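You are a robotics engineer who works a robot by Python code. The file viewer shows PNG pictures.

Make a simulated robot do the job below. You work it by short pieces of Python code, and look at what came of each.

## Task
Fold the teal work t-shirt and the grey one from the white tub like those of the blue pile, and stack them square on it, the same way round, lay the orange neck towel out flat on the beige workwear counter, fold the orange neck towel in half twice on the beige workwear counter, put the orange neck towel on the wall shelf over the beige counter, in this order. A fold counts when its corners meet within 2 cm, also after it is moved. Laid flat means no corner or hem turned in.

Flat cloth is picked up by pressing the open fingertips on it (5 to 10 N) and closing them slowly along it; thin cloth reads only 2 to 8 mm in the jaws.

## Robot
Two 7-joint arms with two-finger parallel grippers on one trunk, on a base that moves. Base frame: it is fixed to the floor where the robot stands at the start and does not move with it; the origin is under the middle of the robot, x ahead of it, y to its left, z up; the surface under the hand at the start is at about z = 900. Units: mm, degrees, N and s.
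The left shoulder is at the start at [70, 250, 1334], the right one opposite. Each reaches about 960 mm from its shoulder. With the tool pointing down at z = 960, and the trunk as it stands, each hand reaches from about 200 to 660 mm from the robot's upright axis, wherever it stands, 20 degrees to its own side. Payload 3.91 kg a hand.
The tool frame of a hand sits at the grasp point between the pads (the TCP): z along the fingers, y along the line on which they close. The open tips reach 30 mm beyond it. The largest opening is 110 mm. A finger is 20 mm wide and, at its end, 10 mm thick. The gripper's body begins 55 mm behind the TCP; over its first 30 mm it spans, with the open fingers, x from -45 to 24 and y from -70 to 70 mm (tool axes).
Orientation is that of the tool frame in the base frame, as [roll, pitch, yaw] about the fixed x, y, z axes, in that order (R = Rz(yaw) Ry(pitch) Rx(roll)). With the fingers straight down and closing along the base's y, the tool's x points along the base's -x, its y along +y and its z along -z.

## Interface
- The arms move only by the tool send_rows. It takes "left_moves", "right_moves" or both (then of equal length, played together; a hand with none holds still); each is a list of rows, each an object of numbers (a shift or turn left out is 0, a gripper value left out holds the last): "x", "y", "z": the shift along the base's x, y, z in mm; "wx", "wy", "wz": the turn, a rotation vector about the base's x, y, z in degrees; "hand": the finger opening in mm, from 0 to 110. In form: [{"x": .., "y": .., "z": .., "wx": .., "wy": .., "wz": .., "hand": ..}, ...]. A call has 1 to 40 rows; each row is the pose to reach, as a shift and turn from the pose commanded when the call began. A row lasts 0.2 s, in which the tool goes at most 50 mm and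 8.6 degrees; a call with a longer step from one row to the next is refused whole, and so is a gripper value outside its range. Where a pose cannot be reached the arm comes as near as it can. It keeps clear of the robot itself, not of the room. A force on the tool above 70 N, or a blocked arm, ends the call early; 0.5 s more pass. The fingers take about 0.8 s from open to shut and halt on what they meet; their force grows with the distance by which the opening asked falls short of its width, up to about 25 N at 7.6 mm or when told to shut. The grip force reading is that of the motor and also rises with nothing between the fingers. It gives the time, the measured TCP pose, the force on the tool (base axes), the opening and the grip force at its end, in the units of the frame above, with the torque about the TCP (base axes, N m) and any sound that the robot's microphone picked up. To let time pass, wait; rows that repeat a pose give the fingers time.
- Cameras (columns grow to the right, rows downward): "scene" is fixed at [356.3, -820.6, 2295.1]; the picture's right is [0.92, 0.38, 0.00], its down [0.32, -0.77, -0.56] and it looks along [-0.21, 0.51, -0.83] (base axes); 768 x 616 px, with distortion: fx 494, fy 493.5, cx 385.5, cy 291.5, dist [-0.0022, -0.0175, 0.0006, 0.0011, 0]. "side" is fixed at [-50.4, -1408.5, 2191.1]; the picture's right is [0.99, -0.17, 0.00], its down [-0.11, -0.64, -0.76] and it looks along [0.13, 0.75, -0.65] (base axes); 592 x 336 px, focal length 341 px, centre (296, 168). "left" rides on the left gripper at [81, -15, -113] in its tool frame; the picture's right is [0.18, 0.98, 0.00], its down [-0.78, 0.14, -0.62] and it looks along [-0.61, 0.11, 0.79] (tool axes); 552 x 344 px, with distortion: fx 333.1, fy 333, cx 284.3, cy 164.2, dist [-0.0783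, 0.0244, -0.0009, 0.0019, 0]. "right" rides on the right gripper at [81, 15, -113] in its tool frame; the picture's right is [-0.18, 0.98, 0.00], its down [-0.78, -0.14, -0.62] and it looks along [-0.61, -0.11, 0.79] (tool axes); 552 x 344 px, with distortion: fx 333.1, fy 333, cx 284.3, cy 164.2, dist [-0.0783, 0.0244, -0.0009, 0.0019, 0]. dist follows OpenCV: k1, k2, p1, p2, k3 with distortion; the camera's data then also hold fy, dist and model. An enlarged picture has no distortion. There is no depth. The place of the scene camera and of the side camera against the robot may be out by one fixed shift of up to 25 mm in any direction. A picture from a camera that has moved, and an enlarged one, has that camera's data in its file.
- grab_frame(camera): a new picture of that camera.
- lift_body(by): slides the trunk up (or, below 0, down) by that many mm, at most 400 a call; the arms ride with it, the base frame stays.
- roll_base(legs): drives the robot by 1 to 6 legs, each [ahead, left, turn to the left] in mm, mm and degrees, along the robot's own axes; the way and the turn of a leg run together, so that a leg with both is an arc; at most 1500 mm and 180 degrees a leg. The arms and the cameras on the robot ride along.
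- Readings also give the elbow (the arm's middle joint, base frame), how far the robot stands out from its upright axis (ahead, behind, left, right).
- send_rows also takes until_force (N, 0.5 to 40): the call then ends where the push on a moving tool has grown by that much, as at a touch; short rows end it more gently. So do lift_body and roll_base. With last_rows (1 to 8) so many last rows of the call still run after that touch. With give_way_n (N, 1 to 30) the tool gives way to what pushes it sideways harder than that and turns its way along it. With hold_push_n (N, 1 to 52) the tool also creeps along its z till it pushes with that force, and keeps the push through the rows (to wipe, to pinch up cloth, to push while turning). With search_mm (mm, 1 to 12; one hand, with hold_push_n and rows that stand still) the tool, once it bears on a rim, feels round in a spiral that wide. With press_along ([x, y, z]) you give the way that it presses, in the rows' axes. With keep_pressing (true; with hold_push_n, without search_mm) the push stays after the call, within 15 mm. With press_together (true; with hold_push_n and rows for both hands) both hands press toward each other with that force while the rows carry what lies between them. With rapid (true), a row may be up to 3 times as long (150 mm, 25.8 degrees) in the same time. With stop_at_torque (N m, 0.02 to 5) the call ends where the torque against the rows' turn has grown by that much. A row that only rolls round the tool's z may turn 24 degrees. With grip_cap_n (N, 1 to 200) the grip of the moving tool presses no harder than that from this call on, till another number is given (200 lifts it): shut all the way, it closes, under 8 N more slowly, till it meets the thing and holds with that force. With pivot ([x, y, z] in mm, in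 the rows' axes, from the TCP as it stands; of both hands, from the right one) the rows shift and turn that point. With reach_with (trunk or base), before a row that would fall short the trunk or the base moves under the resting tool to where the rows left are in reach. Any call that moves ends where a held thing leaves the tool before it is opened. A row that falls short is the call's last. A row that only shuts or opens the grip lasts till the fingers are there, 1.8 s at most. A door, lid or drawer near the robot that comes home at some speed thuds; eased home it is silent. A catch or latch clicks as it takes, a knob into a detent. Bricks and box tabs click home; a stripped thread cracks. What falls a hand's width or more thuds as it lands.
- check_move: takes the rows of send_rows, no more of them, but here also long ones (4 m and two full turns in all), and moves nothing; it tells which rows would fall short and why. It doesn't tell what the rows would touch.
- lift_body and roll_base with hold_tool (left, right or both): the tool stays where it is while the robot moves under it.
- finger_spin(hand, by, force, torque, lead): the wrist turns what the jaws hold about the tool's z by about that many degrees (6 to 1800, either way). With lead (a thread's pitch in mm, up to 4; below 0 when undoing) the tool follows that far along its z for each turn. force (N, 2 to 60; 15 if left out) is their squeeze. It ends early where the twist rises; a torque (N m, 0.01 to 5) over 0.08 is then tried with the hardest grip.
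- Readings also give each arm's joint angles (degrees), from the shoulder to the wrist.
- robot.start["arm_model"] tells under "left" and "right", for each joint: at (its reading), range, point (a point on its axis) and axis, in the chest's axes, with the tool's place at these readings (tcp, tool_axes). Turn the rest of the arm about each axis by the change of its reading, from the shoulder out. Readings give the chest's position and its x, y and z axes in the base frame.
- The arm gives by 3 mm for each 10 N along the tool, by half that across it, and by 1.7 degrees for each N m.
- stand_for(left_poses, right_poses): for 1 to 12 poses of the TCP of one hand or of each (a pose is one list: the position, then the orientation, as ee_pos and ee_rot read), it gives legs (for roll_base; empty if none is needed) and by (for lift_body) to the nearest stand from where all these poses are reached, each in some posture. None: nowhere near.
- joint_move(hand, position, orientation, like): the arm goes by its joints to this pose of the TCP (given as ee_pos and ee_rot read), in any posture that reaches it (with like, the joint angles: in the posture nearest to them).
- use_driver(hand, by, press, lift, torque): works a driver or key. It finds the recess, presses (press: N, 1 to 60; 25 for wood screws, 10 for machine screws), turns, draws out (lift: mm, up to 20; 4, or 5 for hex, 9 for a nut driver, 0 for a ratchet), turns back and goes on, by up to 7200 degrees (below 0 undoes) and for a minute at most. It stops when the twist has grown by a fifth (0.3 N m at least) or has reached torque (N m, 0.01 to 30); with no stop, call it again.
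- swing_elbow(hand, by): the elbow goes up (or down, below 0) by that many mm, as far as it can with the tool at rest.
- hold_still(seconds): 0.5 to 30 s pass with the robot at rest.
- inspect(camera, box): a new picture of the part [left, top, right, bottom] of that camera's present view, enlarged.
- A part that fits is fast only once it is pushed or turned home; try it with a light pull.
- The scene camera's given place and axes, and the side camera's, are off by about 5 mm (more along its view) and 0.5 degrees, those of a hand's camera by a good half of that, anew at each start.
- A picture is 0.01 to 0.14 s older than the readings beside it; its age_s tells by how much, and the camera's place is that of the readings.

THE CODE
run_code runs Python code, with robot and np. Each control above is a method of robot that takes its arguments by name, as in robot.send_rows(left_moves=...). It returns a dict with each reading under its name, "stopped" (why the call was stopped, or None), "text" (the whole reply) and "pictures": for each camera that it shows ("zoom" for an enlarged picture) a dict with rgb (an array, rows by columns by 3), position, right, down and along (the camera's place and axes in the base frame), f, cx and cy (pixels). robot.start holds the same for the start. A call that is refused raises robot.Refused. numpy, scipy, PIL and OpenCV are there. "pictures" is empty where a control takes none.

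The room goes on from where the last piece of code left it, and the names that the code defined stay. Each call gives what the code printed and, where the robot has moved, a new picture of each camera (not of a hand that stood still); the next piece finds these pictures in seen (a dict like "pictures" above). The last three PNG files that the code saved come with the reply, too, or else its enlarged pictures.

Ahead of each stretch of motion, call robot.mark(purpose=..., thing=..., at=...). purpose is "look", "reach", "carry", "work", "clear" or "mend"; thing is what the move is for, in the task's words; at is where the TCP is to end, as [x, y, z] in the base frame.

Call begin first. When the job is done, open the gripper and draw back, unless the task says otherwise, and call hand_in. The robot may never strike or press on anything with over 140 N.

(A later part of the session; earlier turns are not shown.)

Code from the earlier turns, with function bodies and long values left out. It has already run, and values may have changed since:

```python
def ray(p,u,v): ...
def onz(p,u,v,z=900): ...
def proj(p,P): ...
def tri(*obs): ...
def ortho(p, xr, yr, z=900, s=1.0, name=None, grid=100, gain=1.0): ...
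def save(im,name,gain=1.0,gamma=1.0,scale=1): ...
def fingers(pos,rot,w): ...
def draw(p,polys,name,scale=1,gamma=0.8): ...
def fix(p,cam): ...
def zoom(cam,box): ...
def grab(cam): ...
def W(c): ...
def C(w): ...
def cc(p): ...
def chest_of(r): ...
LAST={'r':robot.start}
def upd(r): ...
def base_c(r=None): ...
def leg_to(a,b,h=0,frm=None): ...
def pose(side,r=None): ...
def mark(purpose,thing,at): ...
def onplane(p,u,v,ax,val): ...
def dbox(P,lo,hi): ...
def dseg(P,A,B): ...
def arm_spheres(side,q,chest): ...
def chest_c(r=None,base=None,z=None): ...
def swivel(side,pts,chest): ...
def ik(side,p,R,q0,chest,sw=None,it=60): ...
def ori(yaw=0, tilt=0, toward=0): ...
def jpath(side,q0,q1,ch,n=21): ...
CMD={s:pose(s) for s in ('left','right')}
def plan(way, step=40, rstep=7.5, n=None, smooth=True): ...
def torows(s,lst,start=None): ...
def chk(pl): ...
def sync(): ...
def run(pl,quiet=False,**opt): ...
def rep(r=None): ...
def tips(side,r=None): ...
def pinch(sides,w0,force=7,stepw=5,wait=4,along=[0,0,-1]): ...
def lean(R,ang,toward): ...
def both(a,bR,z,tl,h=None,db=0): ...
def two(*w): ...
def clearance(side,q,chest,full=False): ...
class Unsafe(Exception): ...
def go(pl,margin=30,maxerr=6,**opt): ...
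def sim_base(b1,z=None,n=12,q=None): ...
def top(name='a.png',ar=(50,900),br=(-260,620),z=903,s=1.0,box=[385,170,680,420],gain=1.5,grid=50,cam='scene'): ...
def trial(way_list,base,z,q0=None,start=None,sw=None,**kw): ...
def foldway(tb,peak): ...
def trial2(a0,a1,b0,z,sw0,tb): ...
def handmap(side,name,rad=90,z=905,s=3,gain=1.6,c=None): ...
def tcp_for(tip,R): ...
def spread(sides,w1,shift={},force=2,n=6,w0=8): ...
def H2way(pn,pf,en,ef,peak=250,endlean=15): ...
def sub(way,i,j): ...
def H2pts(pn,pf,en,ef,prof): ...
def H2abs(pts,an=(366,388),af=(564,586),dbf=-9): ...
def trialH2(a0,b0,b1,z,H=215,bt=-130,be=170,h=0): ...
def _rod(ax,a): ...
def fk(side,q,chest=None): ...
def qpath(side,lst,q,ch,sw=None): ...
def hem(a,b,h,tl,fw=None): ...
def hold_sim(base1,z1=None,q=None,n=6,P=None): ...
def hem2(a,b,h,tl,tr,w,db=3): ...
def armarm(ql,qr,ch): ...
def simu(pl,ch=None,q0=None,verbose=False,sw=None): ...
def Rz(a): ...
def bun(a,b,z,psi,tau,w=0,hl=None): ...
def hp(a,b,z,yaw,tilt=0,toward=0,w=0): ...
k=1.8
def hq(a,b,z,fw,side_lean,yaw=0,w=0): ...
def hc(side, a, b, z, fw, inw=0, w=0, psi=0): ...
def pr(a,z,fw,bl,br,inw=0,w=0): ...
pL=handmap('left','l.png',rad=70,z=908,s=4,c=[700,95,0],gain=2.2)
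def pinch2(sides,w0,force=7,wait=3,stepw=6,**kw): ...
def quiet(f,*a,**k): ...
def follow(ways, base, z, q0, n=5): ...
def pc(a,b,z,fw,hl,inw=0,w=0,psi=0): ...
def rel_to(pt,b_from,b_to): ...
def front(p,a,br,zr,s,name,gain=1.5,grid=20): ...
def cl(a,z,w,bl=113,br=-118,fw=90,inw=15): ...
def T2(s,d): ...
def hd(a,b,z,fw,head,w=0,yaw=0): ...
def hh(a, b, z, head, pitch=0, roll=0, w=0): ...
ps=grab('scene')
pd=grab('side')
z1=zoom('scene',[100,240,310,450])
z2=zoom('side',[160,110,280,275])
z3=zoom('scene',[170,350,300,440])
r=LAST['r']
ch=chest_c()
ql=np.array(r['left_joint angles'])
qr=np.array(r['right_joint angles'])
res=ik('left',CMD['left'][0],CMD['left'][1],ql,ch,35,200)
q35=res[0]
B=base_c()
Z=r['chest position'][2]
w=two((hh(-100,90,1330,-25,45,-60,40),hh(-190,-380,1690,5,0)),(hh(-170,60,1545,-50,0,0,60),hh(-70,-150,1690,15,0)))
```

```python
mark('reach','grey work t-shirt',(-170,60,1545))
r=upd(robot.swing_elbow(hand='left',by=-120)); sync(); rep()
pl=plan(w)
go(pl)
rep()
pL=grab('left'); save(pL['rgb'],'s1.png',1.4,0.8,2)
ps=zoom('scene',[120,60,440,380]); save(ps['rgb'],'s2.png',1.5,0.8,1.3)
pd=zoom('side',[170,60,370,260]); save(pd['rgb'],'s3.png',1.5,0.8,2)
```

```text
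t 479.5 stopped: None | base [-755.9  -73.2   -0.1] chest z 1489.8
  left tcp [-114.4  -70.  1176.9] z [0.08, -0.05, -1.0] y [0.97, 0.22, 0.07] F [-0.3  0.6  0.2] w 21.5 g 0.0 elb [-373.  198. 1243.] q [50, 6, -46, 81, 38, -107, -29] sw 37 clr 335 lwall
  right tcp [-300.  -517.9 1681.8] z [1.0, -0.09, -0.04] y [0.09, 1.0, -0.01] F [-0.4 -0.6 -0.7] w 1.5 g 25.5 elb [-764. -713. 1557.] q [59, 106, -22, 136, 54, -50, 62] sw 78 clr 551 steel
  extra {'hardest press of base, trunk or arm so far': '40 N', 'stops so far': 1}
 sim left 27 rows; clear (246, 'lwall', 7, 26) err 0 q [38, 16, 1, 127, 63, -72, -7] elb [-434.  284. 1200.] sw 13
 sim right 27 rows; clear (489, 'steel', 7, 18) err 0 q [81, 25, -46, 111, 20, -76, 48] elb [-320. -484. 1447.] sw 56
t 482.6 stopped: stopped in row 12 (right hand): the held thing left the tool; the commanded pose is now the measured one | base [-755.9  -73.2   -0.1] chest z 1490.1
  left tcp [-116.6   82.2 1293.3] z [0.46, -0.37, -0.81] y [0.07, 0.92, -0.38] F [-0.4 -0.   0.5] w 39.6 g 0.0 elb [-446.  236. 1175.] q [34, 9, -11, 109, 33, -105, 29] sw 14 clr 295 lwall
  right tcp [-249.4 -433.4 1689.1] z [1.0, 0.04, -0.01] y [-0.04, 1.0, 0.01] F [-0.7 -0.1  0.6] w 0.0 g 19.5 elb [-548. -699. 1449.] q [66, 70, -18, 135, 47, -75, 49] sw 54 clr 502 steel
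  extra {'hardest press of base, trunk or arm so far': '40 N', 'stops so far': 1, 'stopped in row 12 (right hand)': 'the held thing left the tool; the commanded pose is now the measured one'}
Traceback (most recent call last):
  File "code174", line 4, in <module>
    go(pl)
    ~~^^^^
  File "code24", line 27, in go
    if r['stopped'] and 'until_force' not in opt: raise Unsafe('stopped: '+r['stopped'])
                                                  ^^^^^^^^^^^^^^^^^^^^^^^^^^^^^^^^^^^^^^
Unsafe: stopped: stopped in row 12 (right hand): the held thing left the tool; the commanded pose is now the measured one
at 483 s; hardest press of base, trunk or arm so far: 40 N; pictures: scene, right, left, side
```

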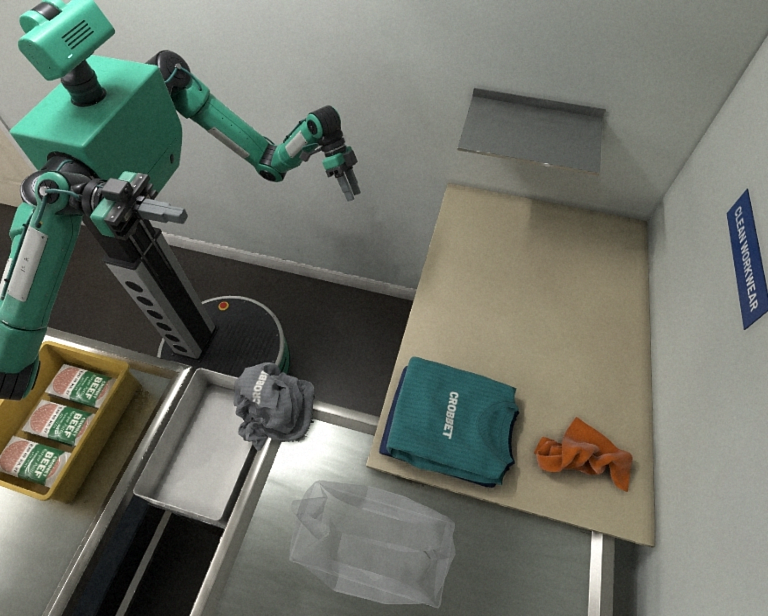

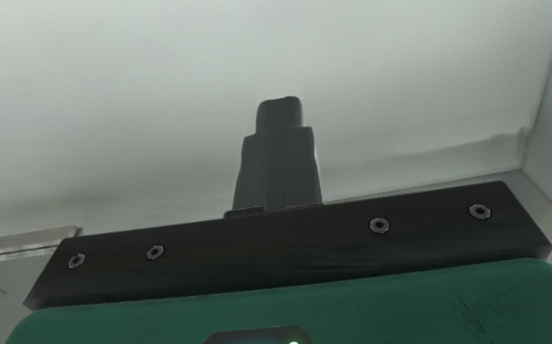

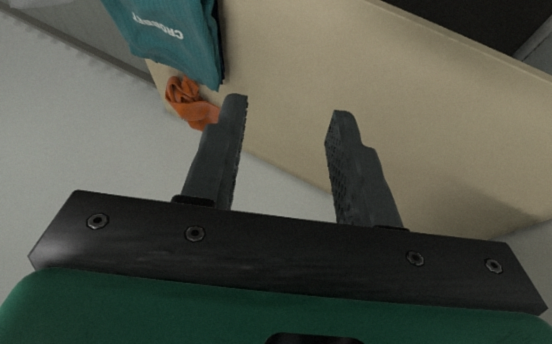

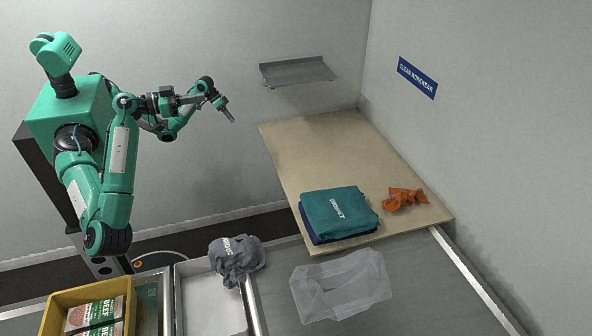

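```python
z1=zoom('scene',[215,345,335,465]); save(z1['rgb'],'s1.png',1.5,0.8,1.4)
z2=zoom('side',[190,220,290,300]); save(z2['rgb'],'s2.png',1.5,0.8,2)
print(LAST['r']['text'])
```

```text
clock: 482.6
left_ee_pos: [-125.9, 67.2, 1293.3]
left_ee_rot: [-154.5, 26.7, -165.0]
left_ft_force: [-0.4, -0.1, 0.5]
left_wrist_torque: [0.04, -0.02, 0.02]
left_width: 39.6
left_grip_force: 0.0
left_joint angles: [34.4, 9.4, -10.6, 109.3, 32.6, -105.0, 28.7]
left_elbow: [-472.1, 179.0, 1175.0]
right_ee_pos: [-193.9, -460.9, 1689.1]
right_ee_rot: [154.1, 89.3, 163.4]
right_ft_force: [-0.7, -0.2, 0.6]
right_wrist_torque: [-0.03, 0.08, 0.01]
right_width: 0.0
right_grip_force: 19.5
right_joint angles: [66.0, 69.7, -17.7, 134.6, 47.4, -74.6, 48.8]
right_elbow: [-457.2, -761.2, 1448.9]
left joints allow a turn about the tool's z of: [230.0, -90.0]
right joints allow a turn about the tool's z of: [190.0, -230.0]
trunk travel left (down, up): [-925.0, 15.0]
robot x, y, heading: [-741.1, -166.1, 7.0]
stands out: [660.0, 290.0, 380.0, 710.0]
chest position: [-735.8, -169.0, 1490.1]
chest axes: [[0.9926, 0.1215, -0.0036], [-0.1215, 0.9926, 0.0008], [0.0036, -0.0003, 1.0]]
hardest press of base, trunk or arm so far: 40 N
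stops so far: 1
stopped in row 12 (right hand): the held thing left the tool; the commanded pose is now the measured one
at 484 s; hardest press of base, trunk or arm so far: 40 N; pictures: s1.png, s2.png
```

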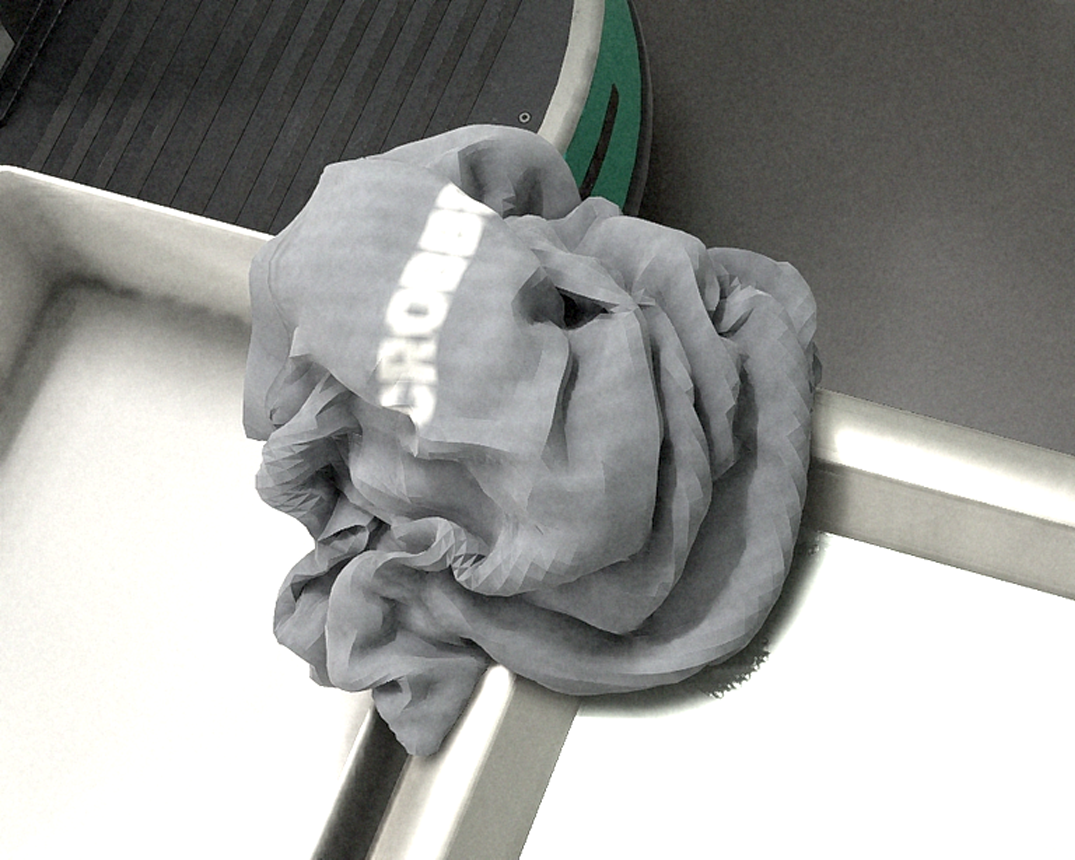

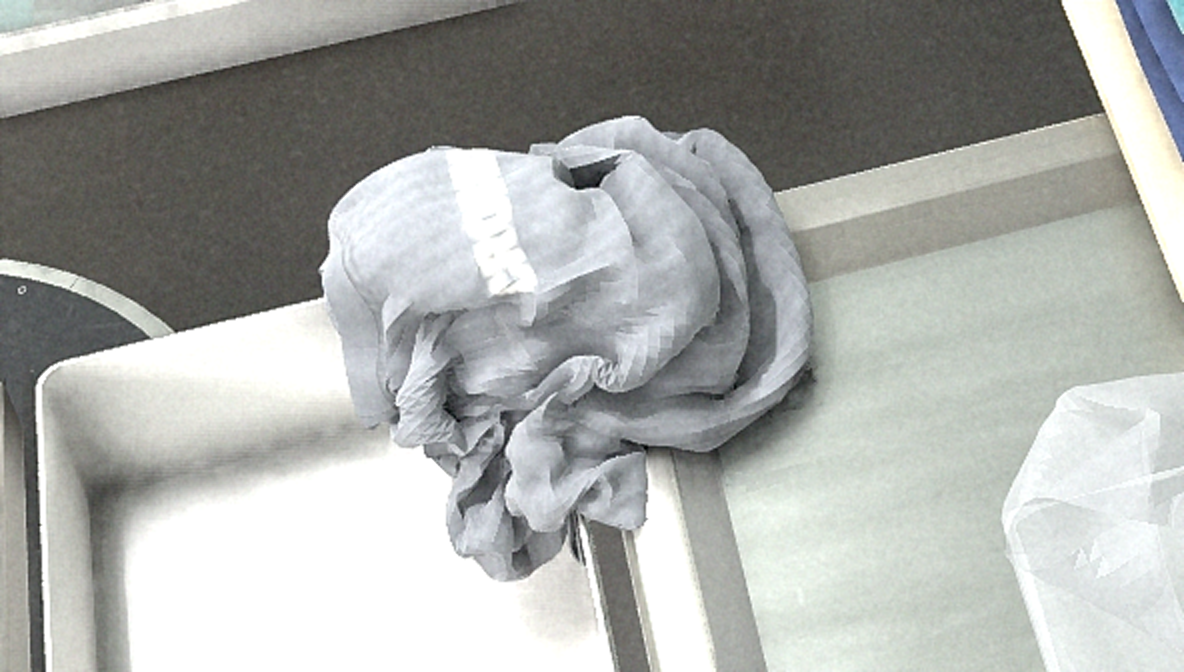

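```python
z3=zoom('scene',[228,372,288,456]); save(z3['rgb'],'s1.png',1.3,0.9,1.5)
z4=zoom('side',[205,238,255,292]); save(z4['rgb'],'s2.png',1.2,0.9,2.2)
print(z3['f'],z4['f'],z1['f'],z2['f'])
# triangulate some points
def T(u1,v1,u2,v2): return tri((z1,u1/1.4,v1/1.4),(z2,u2/2,v2/2))
for nm,a in dict(hole=(578,310,588,175),C=(410,400,510,280),flap=(250,437,363,428),tip=(425,752,645,527),curl=(465,555,607,372),colltop=(325,170,335,210)).items():
    print(nm,T(*a))
```

```text
3604.1 2120.7 2520.7 1431.5
hole (array([-137.9, -442.6,  954.9]), [1.414097241529311, 1.4140972415293696])
C (array([-181.4, -502. ,  953.2]), [1.892273963648078, 1.8922739636482415])
flap (array([-269.5, -520.7,  868.7]), [1.85503649997621, 1.8550364999760018])
tip (array([-126.4, -610.4,  881.1]), [4.150175567750837, 4.1501755677508])
curl (array([-138.1, -543.1,  921.9]), [3.9199677080800965, 3.919967708080051])
colltop (array([-277.2, -421. ,  928.2]), [2.493610108349055, 2.4936101083489484])
at 484 s; hardest press of base, trunk or arm so far: 40 N; pictures: s1.png, s2.png
```

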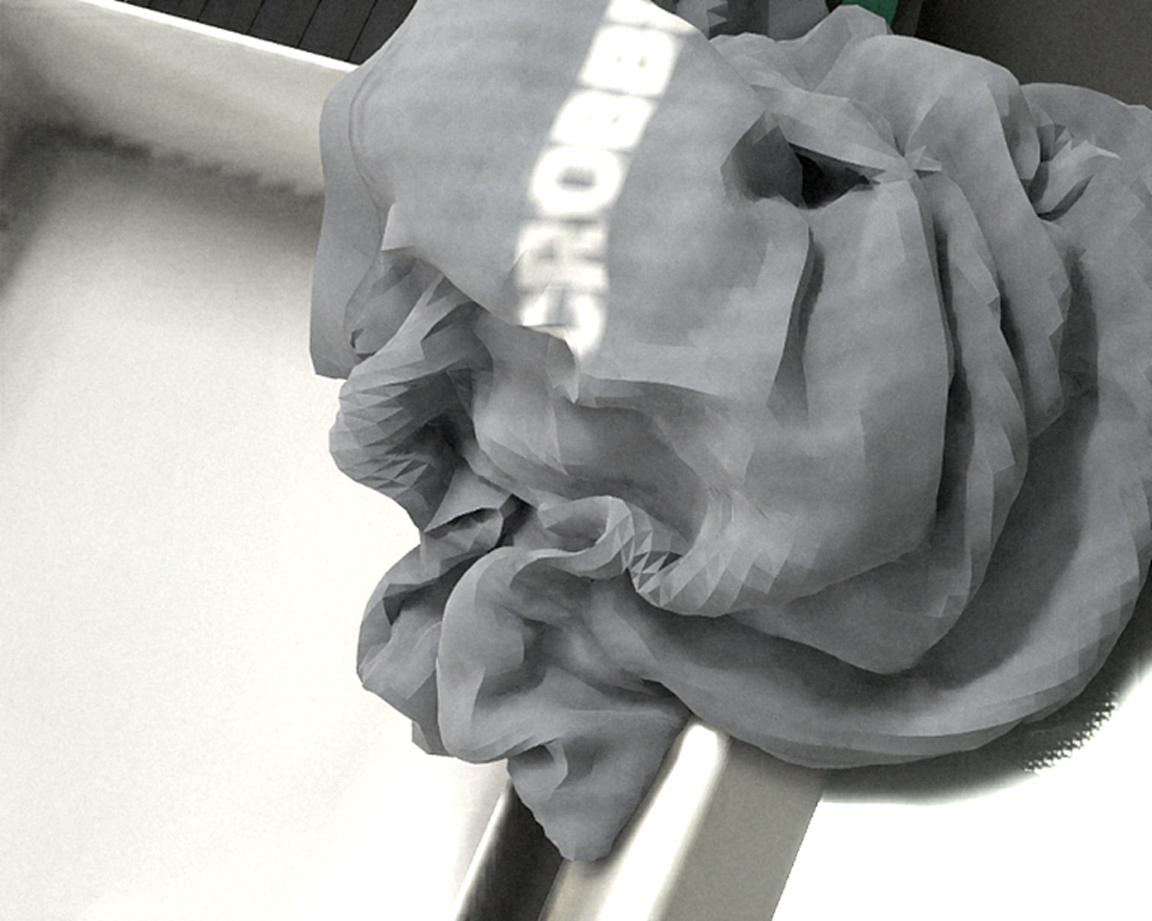

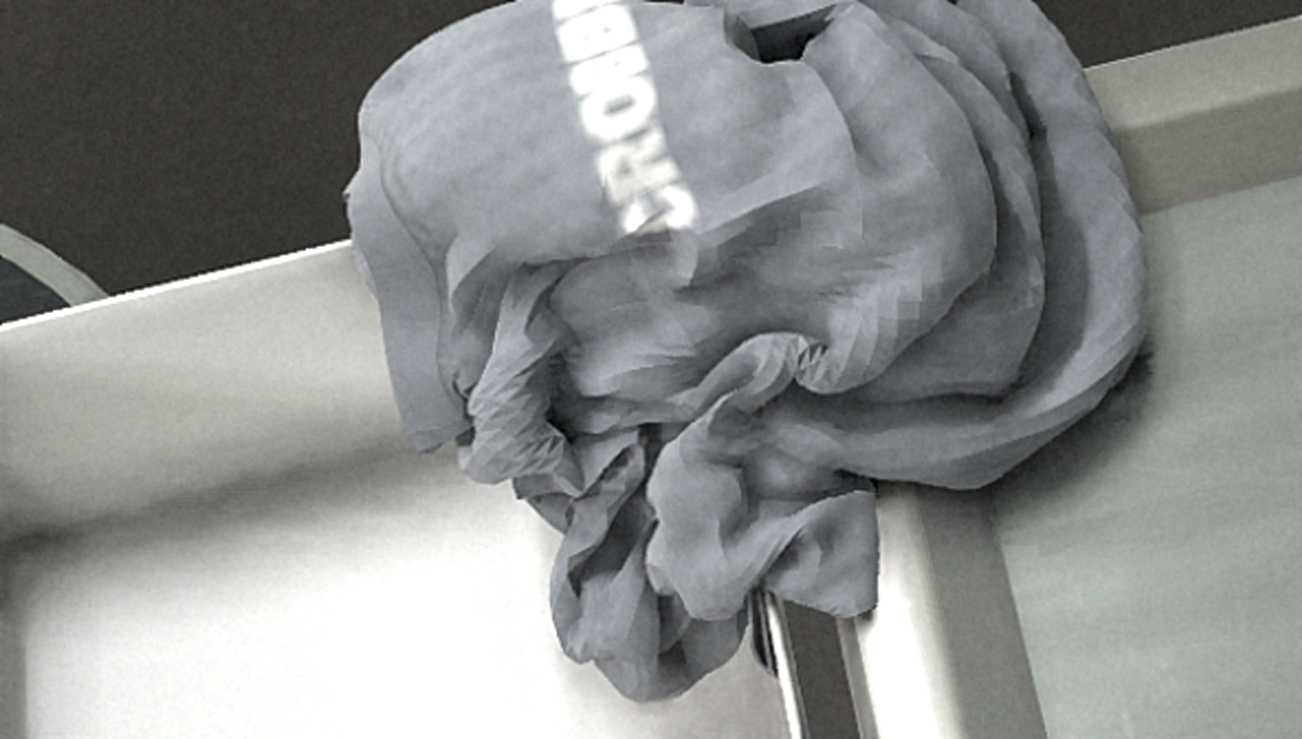

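```python
c1,c2,c3,c4=cc(z1),cc(z2),cc(z3),cc(z4)
def T(u1,v1,u2,v2):
    p,e=tri((c1,u1/1.4,v1/1.4),(c2,u2/2,v2/2)); return p.round(),round(e[0],1)
def T2(u1,v1,u2,v2):
    p,e=tri((c3,u1/1.5,v1/1.5),(c4,u2/2.2,v2/2.2)); return p.round(),round(e[0],1)
for nm,a in dict(hole=(578,310,588,175),C=(410,400,510,280),flap=(250,437,363,428),tip=(425,752,645,527),curl=(465,555,607,372),colltop=(325,170,335,210)).items():
    print(nm,T(*a))
for nm,a in dict(flap=(317,374,418,450),ridge=(395,205,455,245),sh=(370,440,495,430),sl=(435,530,575,495),sl2=(365,680,575,660)).items():
    print(nm,T2(*a))
im=ortho(cc(zoom('scene',[190,320,360,490])),(-420,0),(-720,-280),915,2,'s1.png',50,1.4)
print(fk('left',LAST['r']['left_joint angles'],chest_c()))
```

```text
hole (array([-192., -422.,  955.]), 1.4)
C (array([-242., -476.,  953.]), 1.9)
flap (array([-332., -483.,  869.]), 1.9)
tip (array([-201., -590.,  881.]), 4.2)
curl (array([-204., -522.,  922.]), 3.9)
colltop (array([-327., -383.,  928.]), 2.5)
flap (array([-331., -485.,  872.]), 2.4)
ridge (array([-307., -453.,  930.]), 2.9)
sh (array([-303., -503.,  894.]), 0.4)
sl (array([-283., -515.,  869.]), 1.0)
sl2 (array([-294., -552.,  837.]), 3.0)
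(array([-120. ,   82.3, 1295.1]), array([[-0.9,  0.1,  0.5],
       [-0.1,  0.9, -0.4],
       [-0.5, -0.4, -0.8]]), array([[-684.5,   98. , 1490.5],
       [-684.4,  173.6, 1490.6],
       [-617.5,  193. , 1392.8],
       [-445. ,  234.8, 1175.4],
       [-358.2,  209.8, 1254.7],
       [-207.9,  152.8, 1448.1],
       [-182.5,  132.3, 1403.8]]), array([[-0. , -1. , -0. ],
       [ 0.8, -0. ,  0.6],
       [-0.6, -0.2,  0.8],
       [-0.1, -1. , -0.2],
       [-0.6,  0.2, -0.8],
       [-0.5, -0.9,  0.1],
       [-0.5,  0.4,  0.8]]))
at 484 s; hardest press of base, trunk or arm so far: 40 N; pictures: s1.png
```

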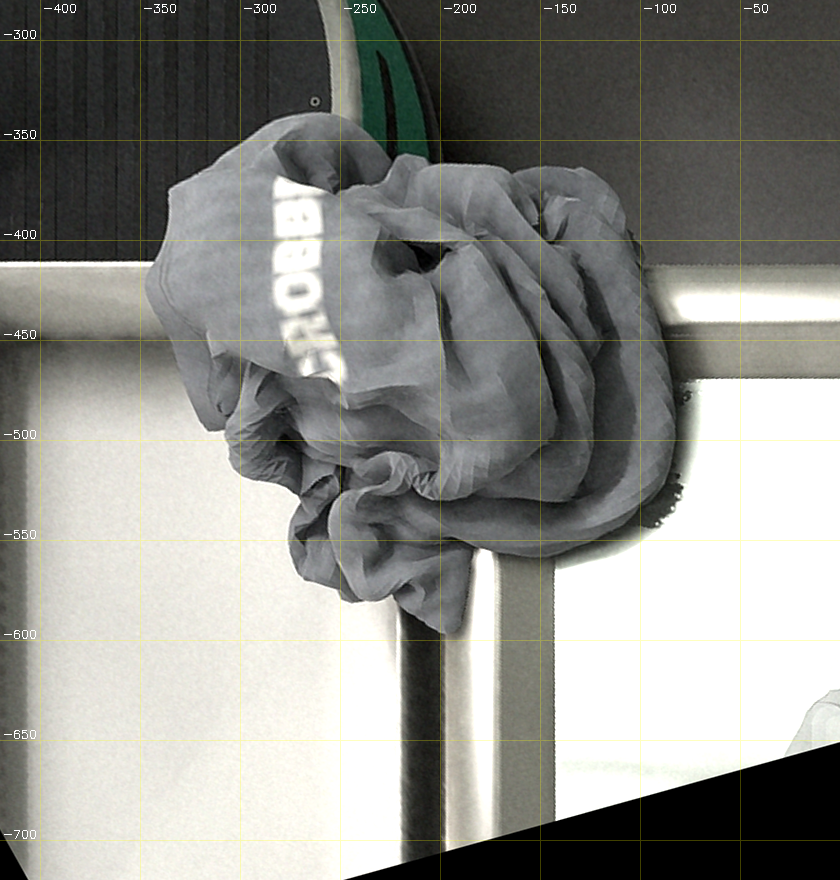

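```python
r=LAST['r']
B=base_c(); q0={s:np.array(r[s+'_joint angles']) for s in ('left','right')}
w=two((hc('left',-230,-20,1040,10,20,45),hd(-300,-480,1350,55,0,30)),(hc('left',-300,-150,990,0,25,50),hd(-400,-520,1060,15,0,50)))
for Z in (1330,1280):
    print(Z); out=trial([w],B,Z,q0=q0)
```

```text
1330
 sim left 20 rows; clear (228, 'lwall', 7, 10) err 0 q [31, 7, -47, 110, 45, -102, -25] elb [-468.  212.  997.] sw 28
 sim right 20 rows; clear (240, 'steel', 18, 19) err 0 q [36, 107, -57, 139, 74, -56, 43] elb [-740. -710. 1418.] sw 111
1280
 sim left 21 rows; clear (237, 'lwall', 7, 10) err 0 q [36, 5, -45, 113, 49, -107, -21] elb [-442.  201.  964.] sw 28
 sim right 21 rows; clear (240, 'steel', 18, 20) err 0 q [44, 109, -54, 140, 83, -62, 38] elb [-762. -706. 1372.] sw 106
at 484 s; hardest press of base, trunk or arm so far: 40 N; pictures: none, as the robot has not moved
```

```python
mark('mend','grey work t-shirt',(-300,-150,1020))
r=upd(robot.lift_body(by=-160)); sync()
pl=plan({'left':[hc('left',-230,-20,1040,10,20,45),hc('left',-300,-150,990,0,25,50)]})
go(pl)
pL=grab('left'); save(pL['rgb'],'s1.png',1.5,0.8,2.2)
```

```text
sim left 17 rows; clear (230, 'lwall', 7, 11) err 0 q [31, 7, -46, 111, 45, -102, -25] elb [-469.  210.  996.] sw 28
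t 490.3 stopped: None | base [-755.9  -73.2   -0.1] chest z 1330.3
  left tcp [-299.5 -137.5 1015.6] z [0.0, -0.42, -0.91] y [1.0, 0.0, -0.0] F [-0.2  0.3  0.7] w 49.6 g 0.0 elb [-452.  233. 1011.] q [34, 11, -50, 111, 49, -98, -21] sw 34 clr 298 lwall
  right tcp [-249.9 -432.3 1529.6] z [1.0, 0.04, -0.01] y [-0.04, 1.0, 0.0] F [-0.1 -0.2  0.6] w 0.0 g 19.4 elb [-545. -698. 1289.] q [66, 69, -18, 135, 47, -75, 49] sw 54 clr 341 steel
  extra {'hardest press of base, trunk or arm so far': '40 N', 'stops so far': 1}
at 490 s; hardest press of base, trunk or arm so far: 40 N; pictures: scene, right, left, side, s1.png
```

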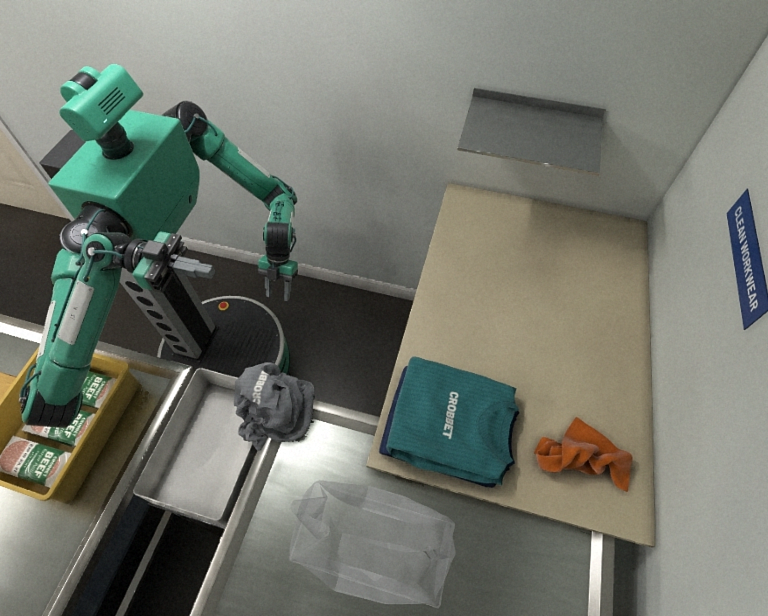

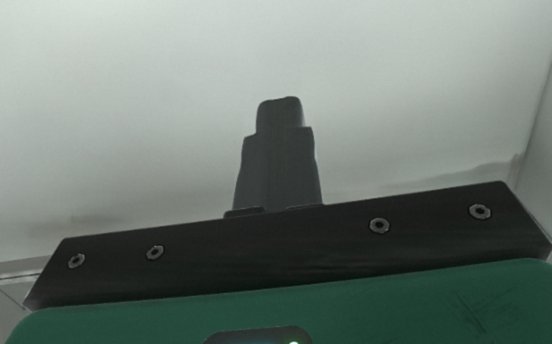

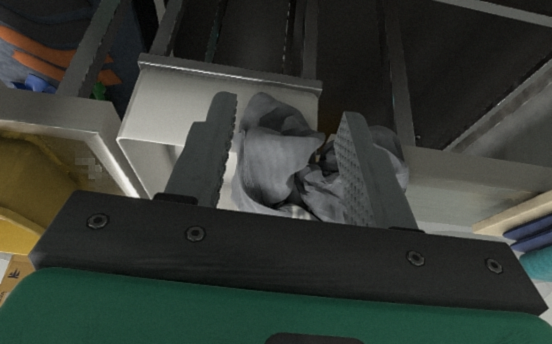

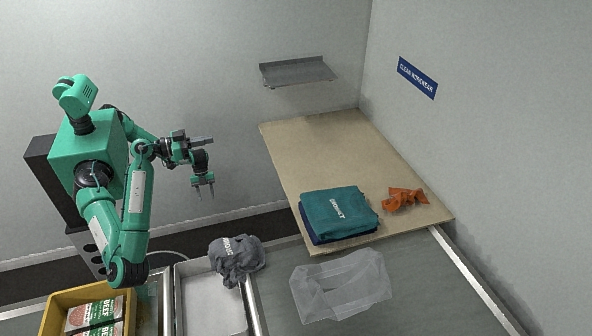

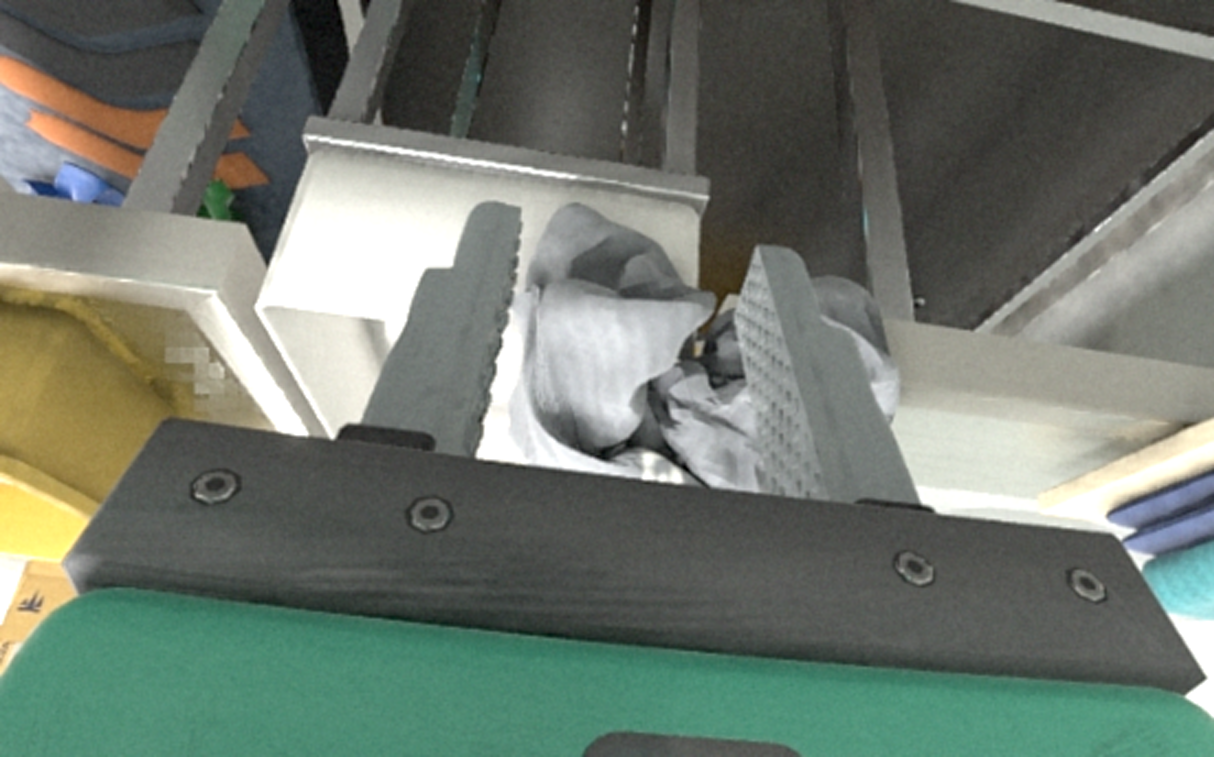

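```python
zl=zoom('left',[215,85,345,225]); 
im=np.ascontiguousarray(zl['rgb'][::-1,::-1]); save(im,'s1.png',1.3,0.9,2.5); print(zl['rgb'].shape, zl['f'])
zl2=zoom('left',[222,120,300,215]); 
im=np.ascontiguousarray(zl2['rgb'][::-1,::-1]); save(im,'s2.png',1.3,1.0,2.5)
z5=zoom('scene',[232,355,292,405]); save(z5['rgb'],'s3.png',1.4,1.0,1.4)
```

```text
(347, 552, 3) 818.5
at 490 s; hardest press of base, trunk or arm so far: 40 N; pictures: s1.png, s2.png, s3.png
```

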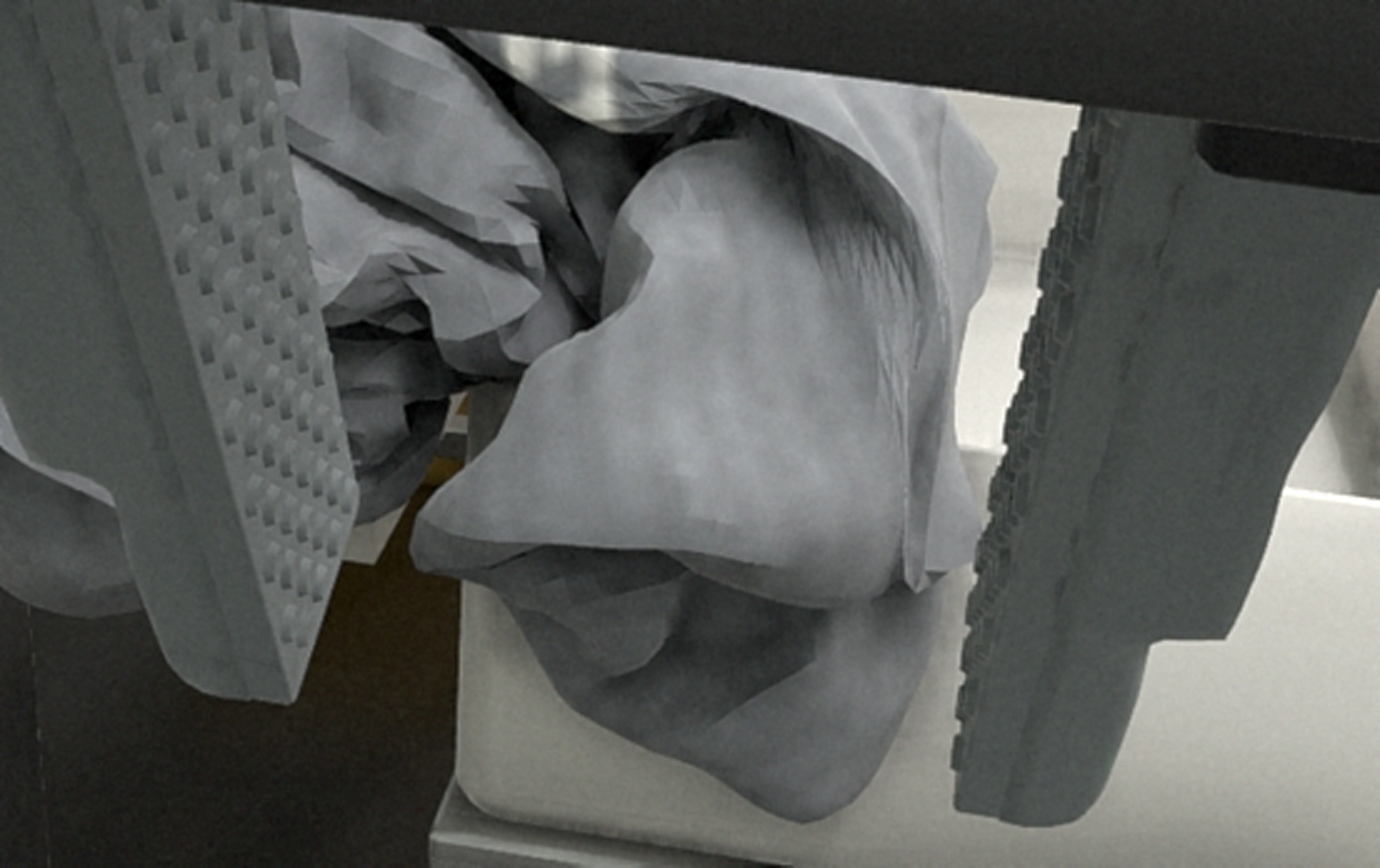

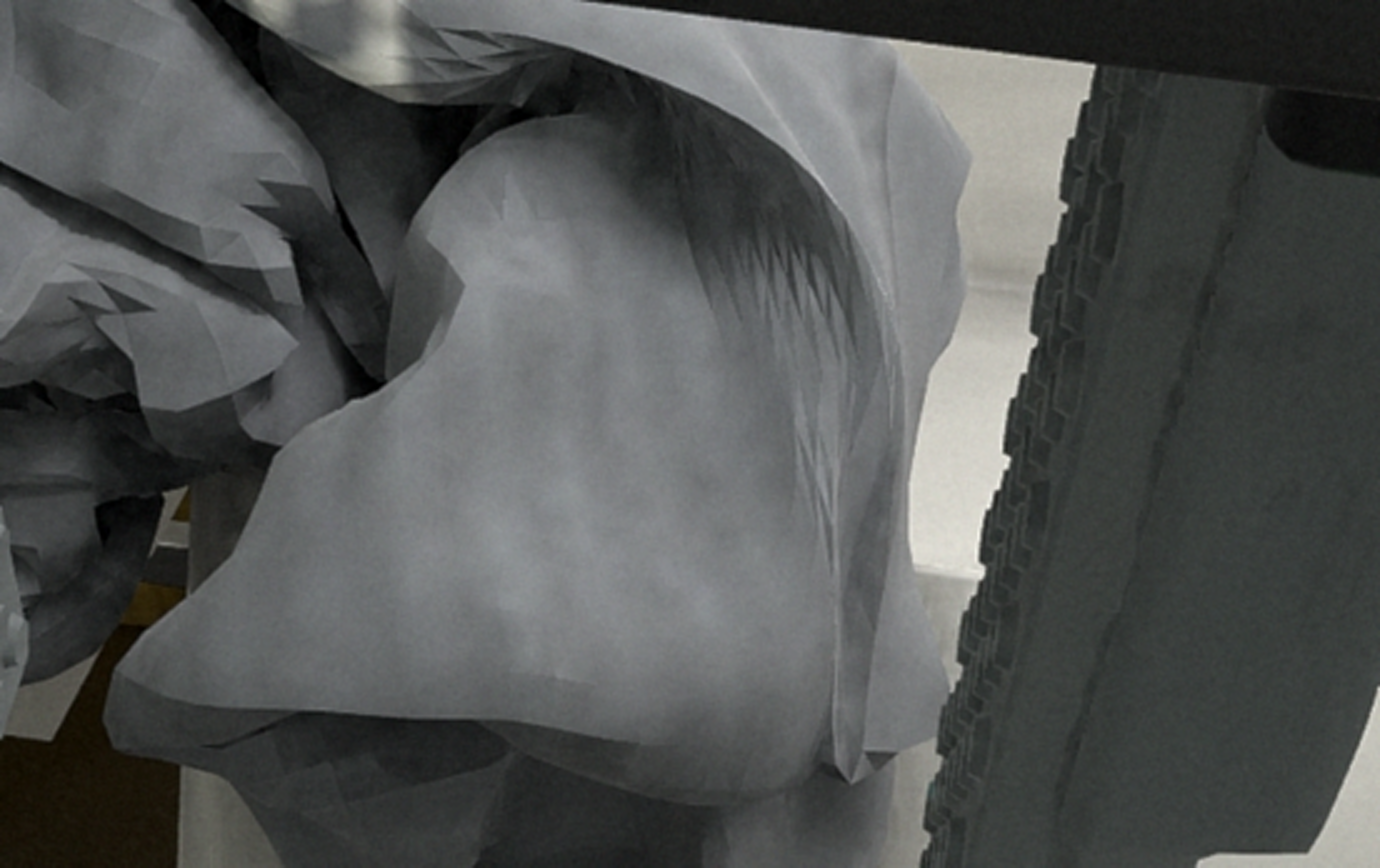

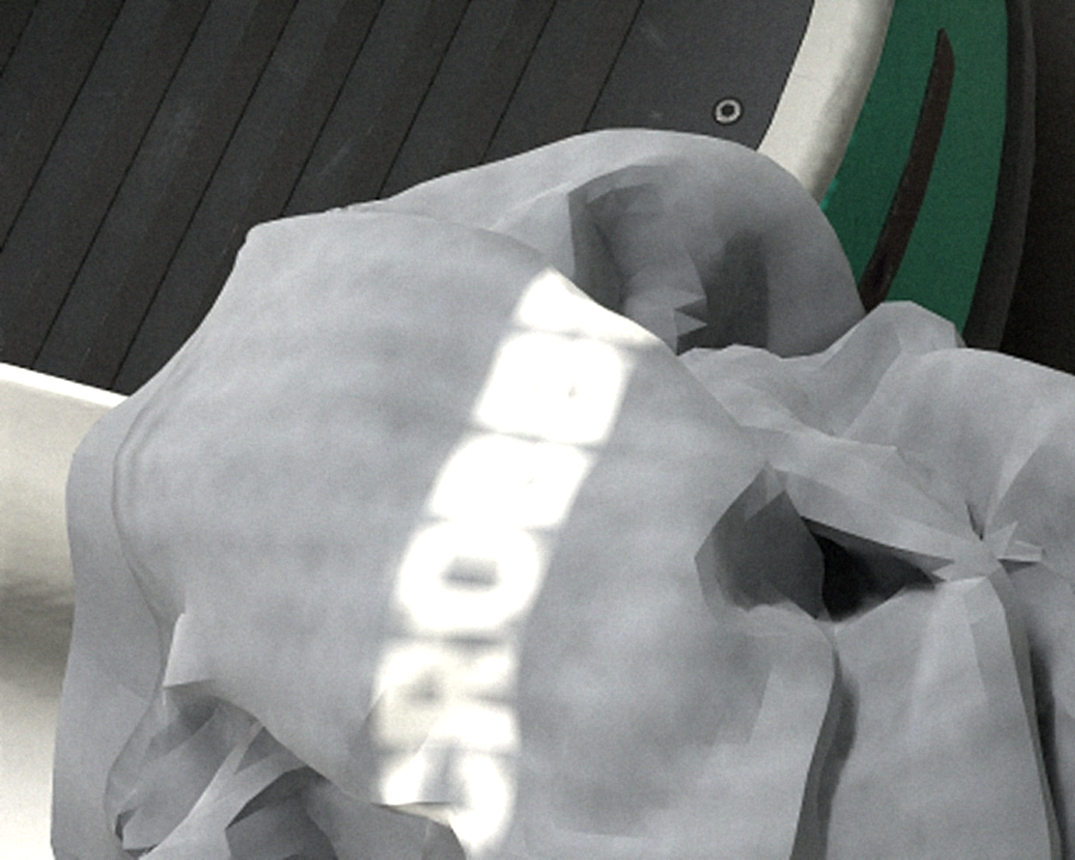

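```python
cl=cc(zl); cl2=cc(zl2); c5=cc(z5)
H,Wd=zl2['rgb'].shape[:2]
def L2(u,v): return (cl2,Wd-1-u/2.5,H-1-v/2.5)
def L1(u,v): return (cl,zl['rgb'].shape[1]-1-u/2.5,zl['rgb'].shape[0]-1-v/2.5)
z6=zoom('side',[200,226,240,262]); c6=cc(z6); save(z6['rgb'],'s2.png',1.2,1.0,2.2)
def epi(L,cam,zs):
    return [(z,np.round(onz(*L,z)),np.round(np.array(proj(cam,onz(*L,z))).ravel()[:2]*k)) for z in zs]
for nm,L in dict(tip=L2(850,780),back=L2(948,690),band=L2(970,158),low=L1(810,822),lobe=L1(412,545)).items():
    print(nm)
    for z in (930,910,890,870,850,830,810,790):
        p=onz(*L,z)
        print('  ',np.round(p),'scene',np.round(np.array(proj(c5,p)).ravel()[:2]*1.4),'side',np.round(np.array(proj(c6,p)).ravel()[:2]*2.2))
```

```text
tip
   [-321. -258.  930.] scene [ 569. -351.] side [393. -45.]
   [-322. -289.  910.] scene [ 518. -154.] side [417. 112.]
   [-323. -321.  890.] scene [467.  42.] side [441. 271.]
   [-324. -353.  870.] scene [416. 239.] side [465. 431.]
   [-325. -384.  850.] scene [365. 436.] side [490. 594.]
   [-326. -416.  830.] scene [314. 632.] side [515. 759.]
   [-327. -447.  810.] scene [264. 829.] side [540. 927.]
   [-328. -479.  790.] scene [ 213. 1026.] side [ 566. 1096.]
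back
   [-330. -277.  930.] scene [ 483. -273.] side [364.  24.]
   [-332. -311.  910.] scene [421. -65.] side [384. 192.]
   [-334. -345.  890.] scene [358. 143.] side [404. 363.]
   [-336. -379.  870.] scene [296. 352.] side [424. 536.]
   [-338. -413.  850.] scene [233. 561.] side [445. 712.]
   [-340. -448.  830.] scene [170. 770.] side [467. 891.]
   [-342. -482.  810.] scene [107. 980.] side [ 488. 1073.]
   [-344. -516.  790.] scene [  44. 1191.] side [ 510. 1258.]
band
   [-329. -425.  930.] scene [143. 456.] side [433. 532.]
   [-331. -479.  910.] scene [ 29. 778.] side [466. 791.]
   [-333. -533.  890.] scene [ -87. 1106.] side [ 499. 1058.]
   [-335. -586.  870.] scene [-204. 1440.] side [ 533. 1336.]
   [-337. -640.  850.] scene [-324. 1779.] side [ 569. 1625.]
   [-339. -693.  830.] scene [-445. 2123.] side [ 606. 1924.]
   [-340. -747.  810.] scene [-569. 2474.] side [ 645. 2235.]
   [-342. -800.  790.] scene [-695. 2830.] side [ 685. 2558.]
low
   [-312. -205.  930.] scene [ 726. -578.] side [ 410. -216.]
   [-312. -229.  910.] scene [ 697. -415.] side [435. -86.]
   [-312. -254.  890.] scene [ 667. -252.] side [461.  44.]
   [-311. -279.  870.] scene [638. -90.] side [487. 176.]
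   [-311. -304.  850.] scene [609.  72.] side [512. 308.]
   [-311. -328.  830.] scene [580. 233.] side [538. 440.]
   [-311. -353.  810.] scene [551. 393.] side [565. 574.]
   [-310. -378.  790.] scene [522. 552.] side [591. 709.]
lobe
   [-252. -249.  930.] scene [ 936. -302.] side [ 684. -136.]
   [-244. -280.  910.] scene [933. -98.] side [747.   6.]
   [-236. -310.  890.] scene [930. 106.] side [810. 150.]
   [-228. -341.  870.] scene [928. 311.] side [874. 294.]
   [-220. -371.  850.] scene [925. 515.] side [939. 441.]
   [-212. -402.  830.] scene [922. 720.] side [1004.  588.]
   [-203. -432.  810.] scene [919. 925.] side [1070.  737.]
   [-195. -463.  790.] scene [ 916. 1130.] side [1137.  887.]
at 490 s; hardest press of base, trunk or arm so far: 40 N; pictures: s2.png
```

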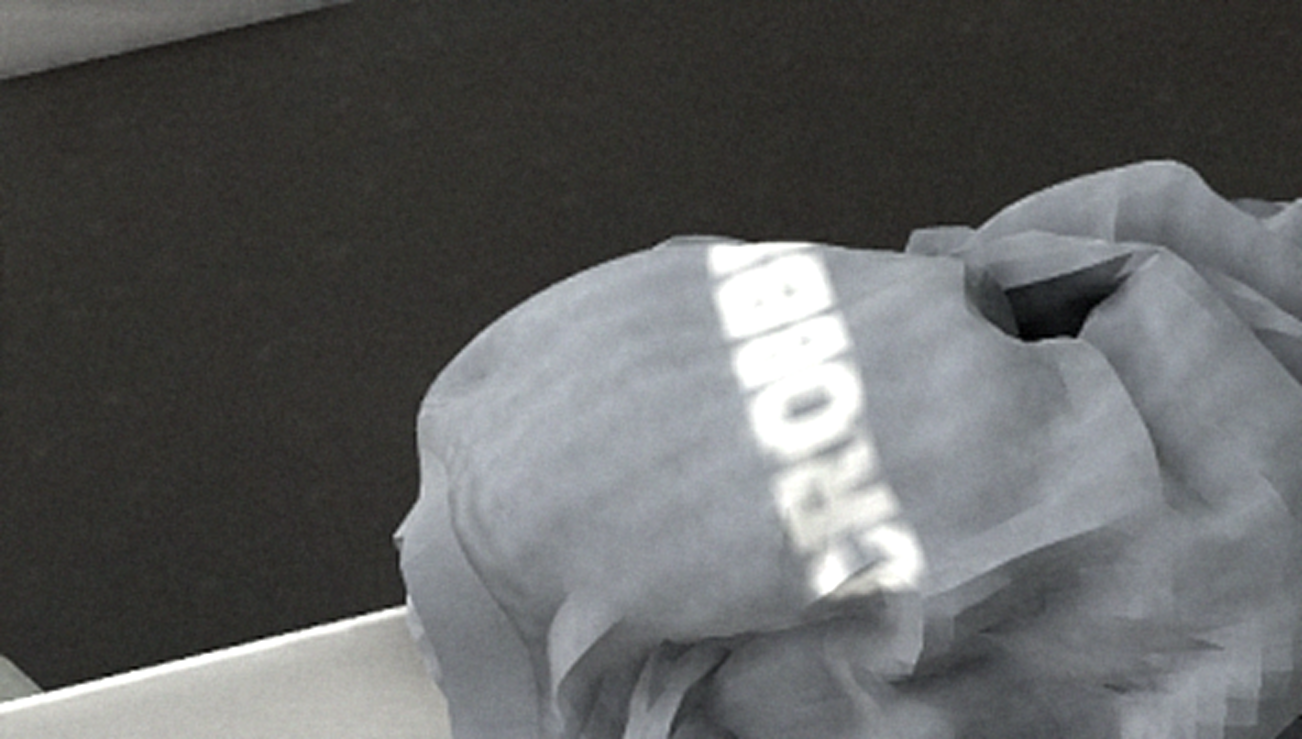

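```python
mark('mend','grey work t-shirt',(-322,-368,905))
pl=plan({'left':[hc('left',-316,-255,965,0,43,50),hc('left',-322,-322,932,0,55,50)]},step=35)
r=LAST['r']
trial([{'left':[hc('left',-316,-255,965,0,43,50),hc('left',-322,-322,932,0,55,50),hc('left',-322,-392,888,0,55,50)]},{'left':[hc('left',-290,-390,1050,0,60,0),hc('left',-240,-340,1280,15,75,0)]}],base_c(),1330)
go(pl)
pL=grab('left'); save(np.ascontiguousarray(pL['rgb'][::-1,::-1]),'s1.png',1.4,0.9,2.2)
zs=zoom('scene',[215,320,335,440]); save(zs['rgb'],'s2.png',1.3,0.9,1.3)
zd=zoom('side',[185,200,265,280]); save(zd['rgb'],'s3.png',1.3,0.9,2)
```

```text
sim left 7 rows; clear (77, 'steel', 18, 6) err 0 q [23, -9, -55, 79, 47, -54, -41] elb [-526.   95.  973.] sw 15
 sim left 10 rows; clear (105, 'steel', 18, 0) err 0 q [45, -12, -37, 99, 58, -69, -35] elb [-402.   80. 1066.] sw 18
 sim left 6 rows; clear (159, 'steel', 18, 5) err 0 q [22, -1, -52, 94, 49, -62, -37] elb [-528.  151.  963.] sw 19
t 492.1 stopped: None | base [-755.9  -73.2   -0.1] chest z 1330.5
  left tcp [-322.1 -297.6  949.4] z [-0.01, -0.82, -0.57] y [1.0, -0.0, -0.0] F [-0.2  0.1  0.3] w 49.6 g 0.0 elb [-528.  154.  964.] q [22, -1, -52, 95, 49, -62, -37] sw 19 clr 161 steel
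  right tcp [-250.  -433.3 1529.3] z [1.0, 0.04, -0.01] y [-0.04, 1.0, 0.0] F [-0.4 -0.3  0.6] w 0.0 g 20.4 elb [-545. -698. 1289.] q [66, 69, -18, 135, 47, -75, 49] sw 53 clr 341 steel
  extra {'hardest press of base, trunk or arm so far': '40 N', 'stops so far': 1}
at 492 s; hardest press of base, trunk or arm so far: 40 N; pictures: scene, left, side, s1.png, s2.png, s3.png
```

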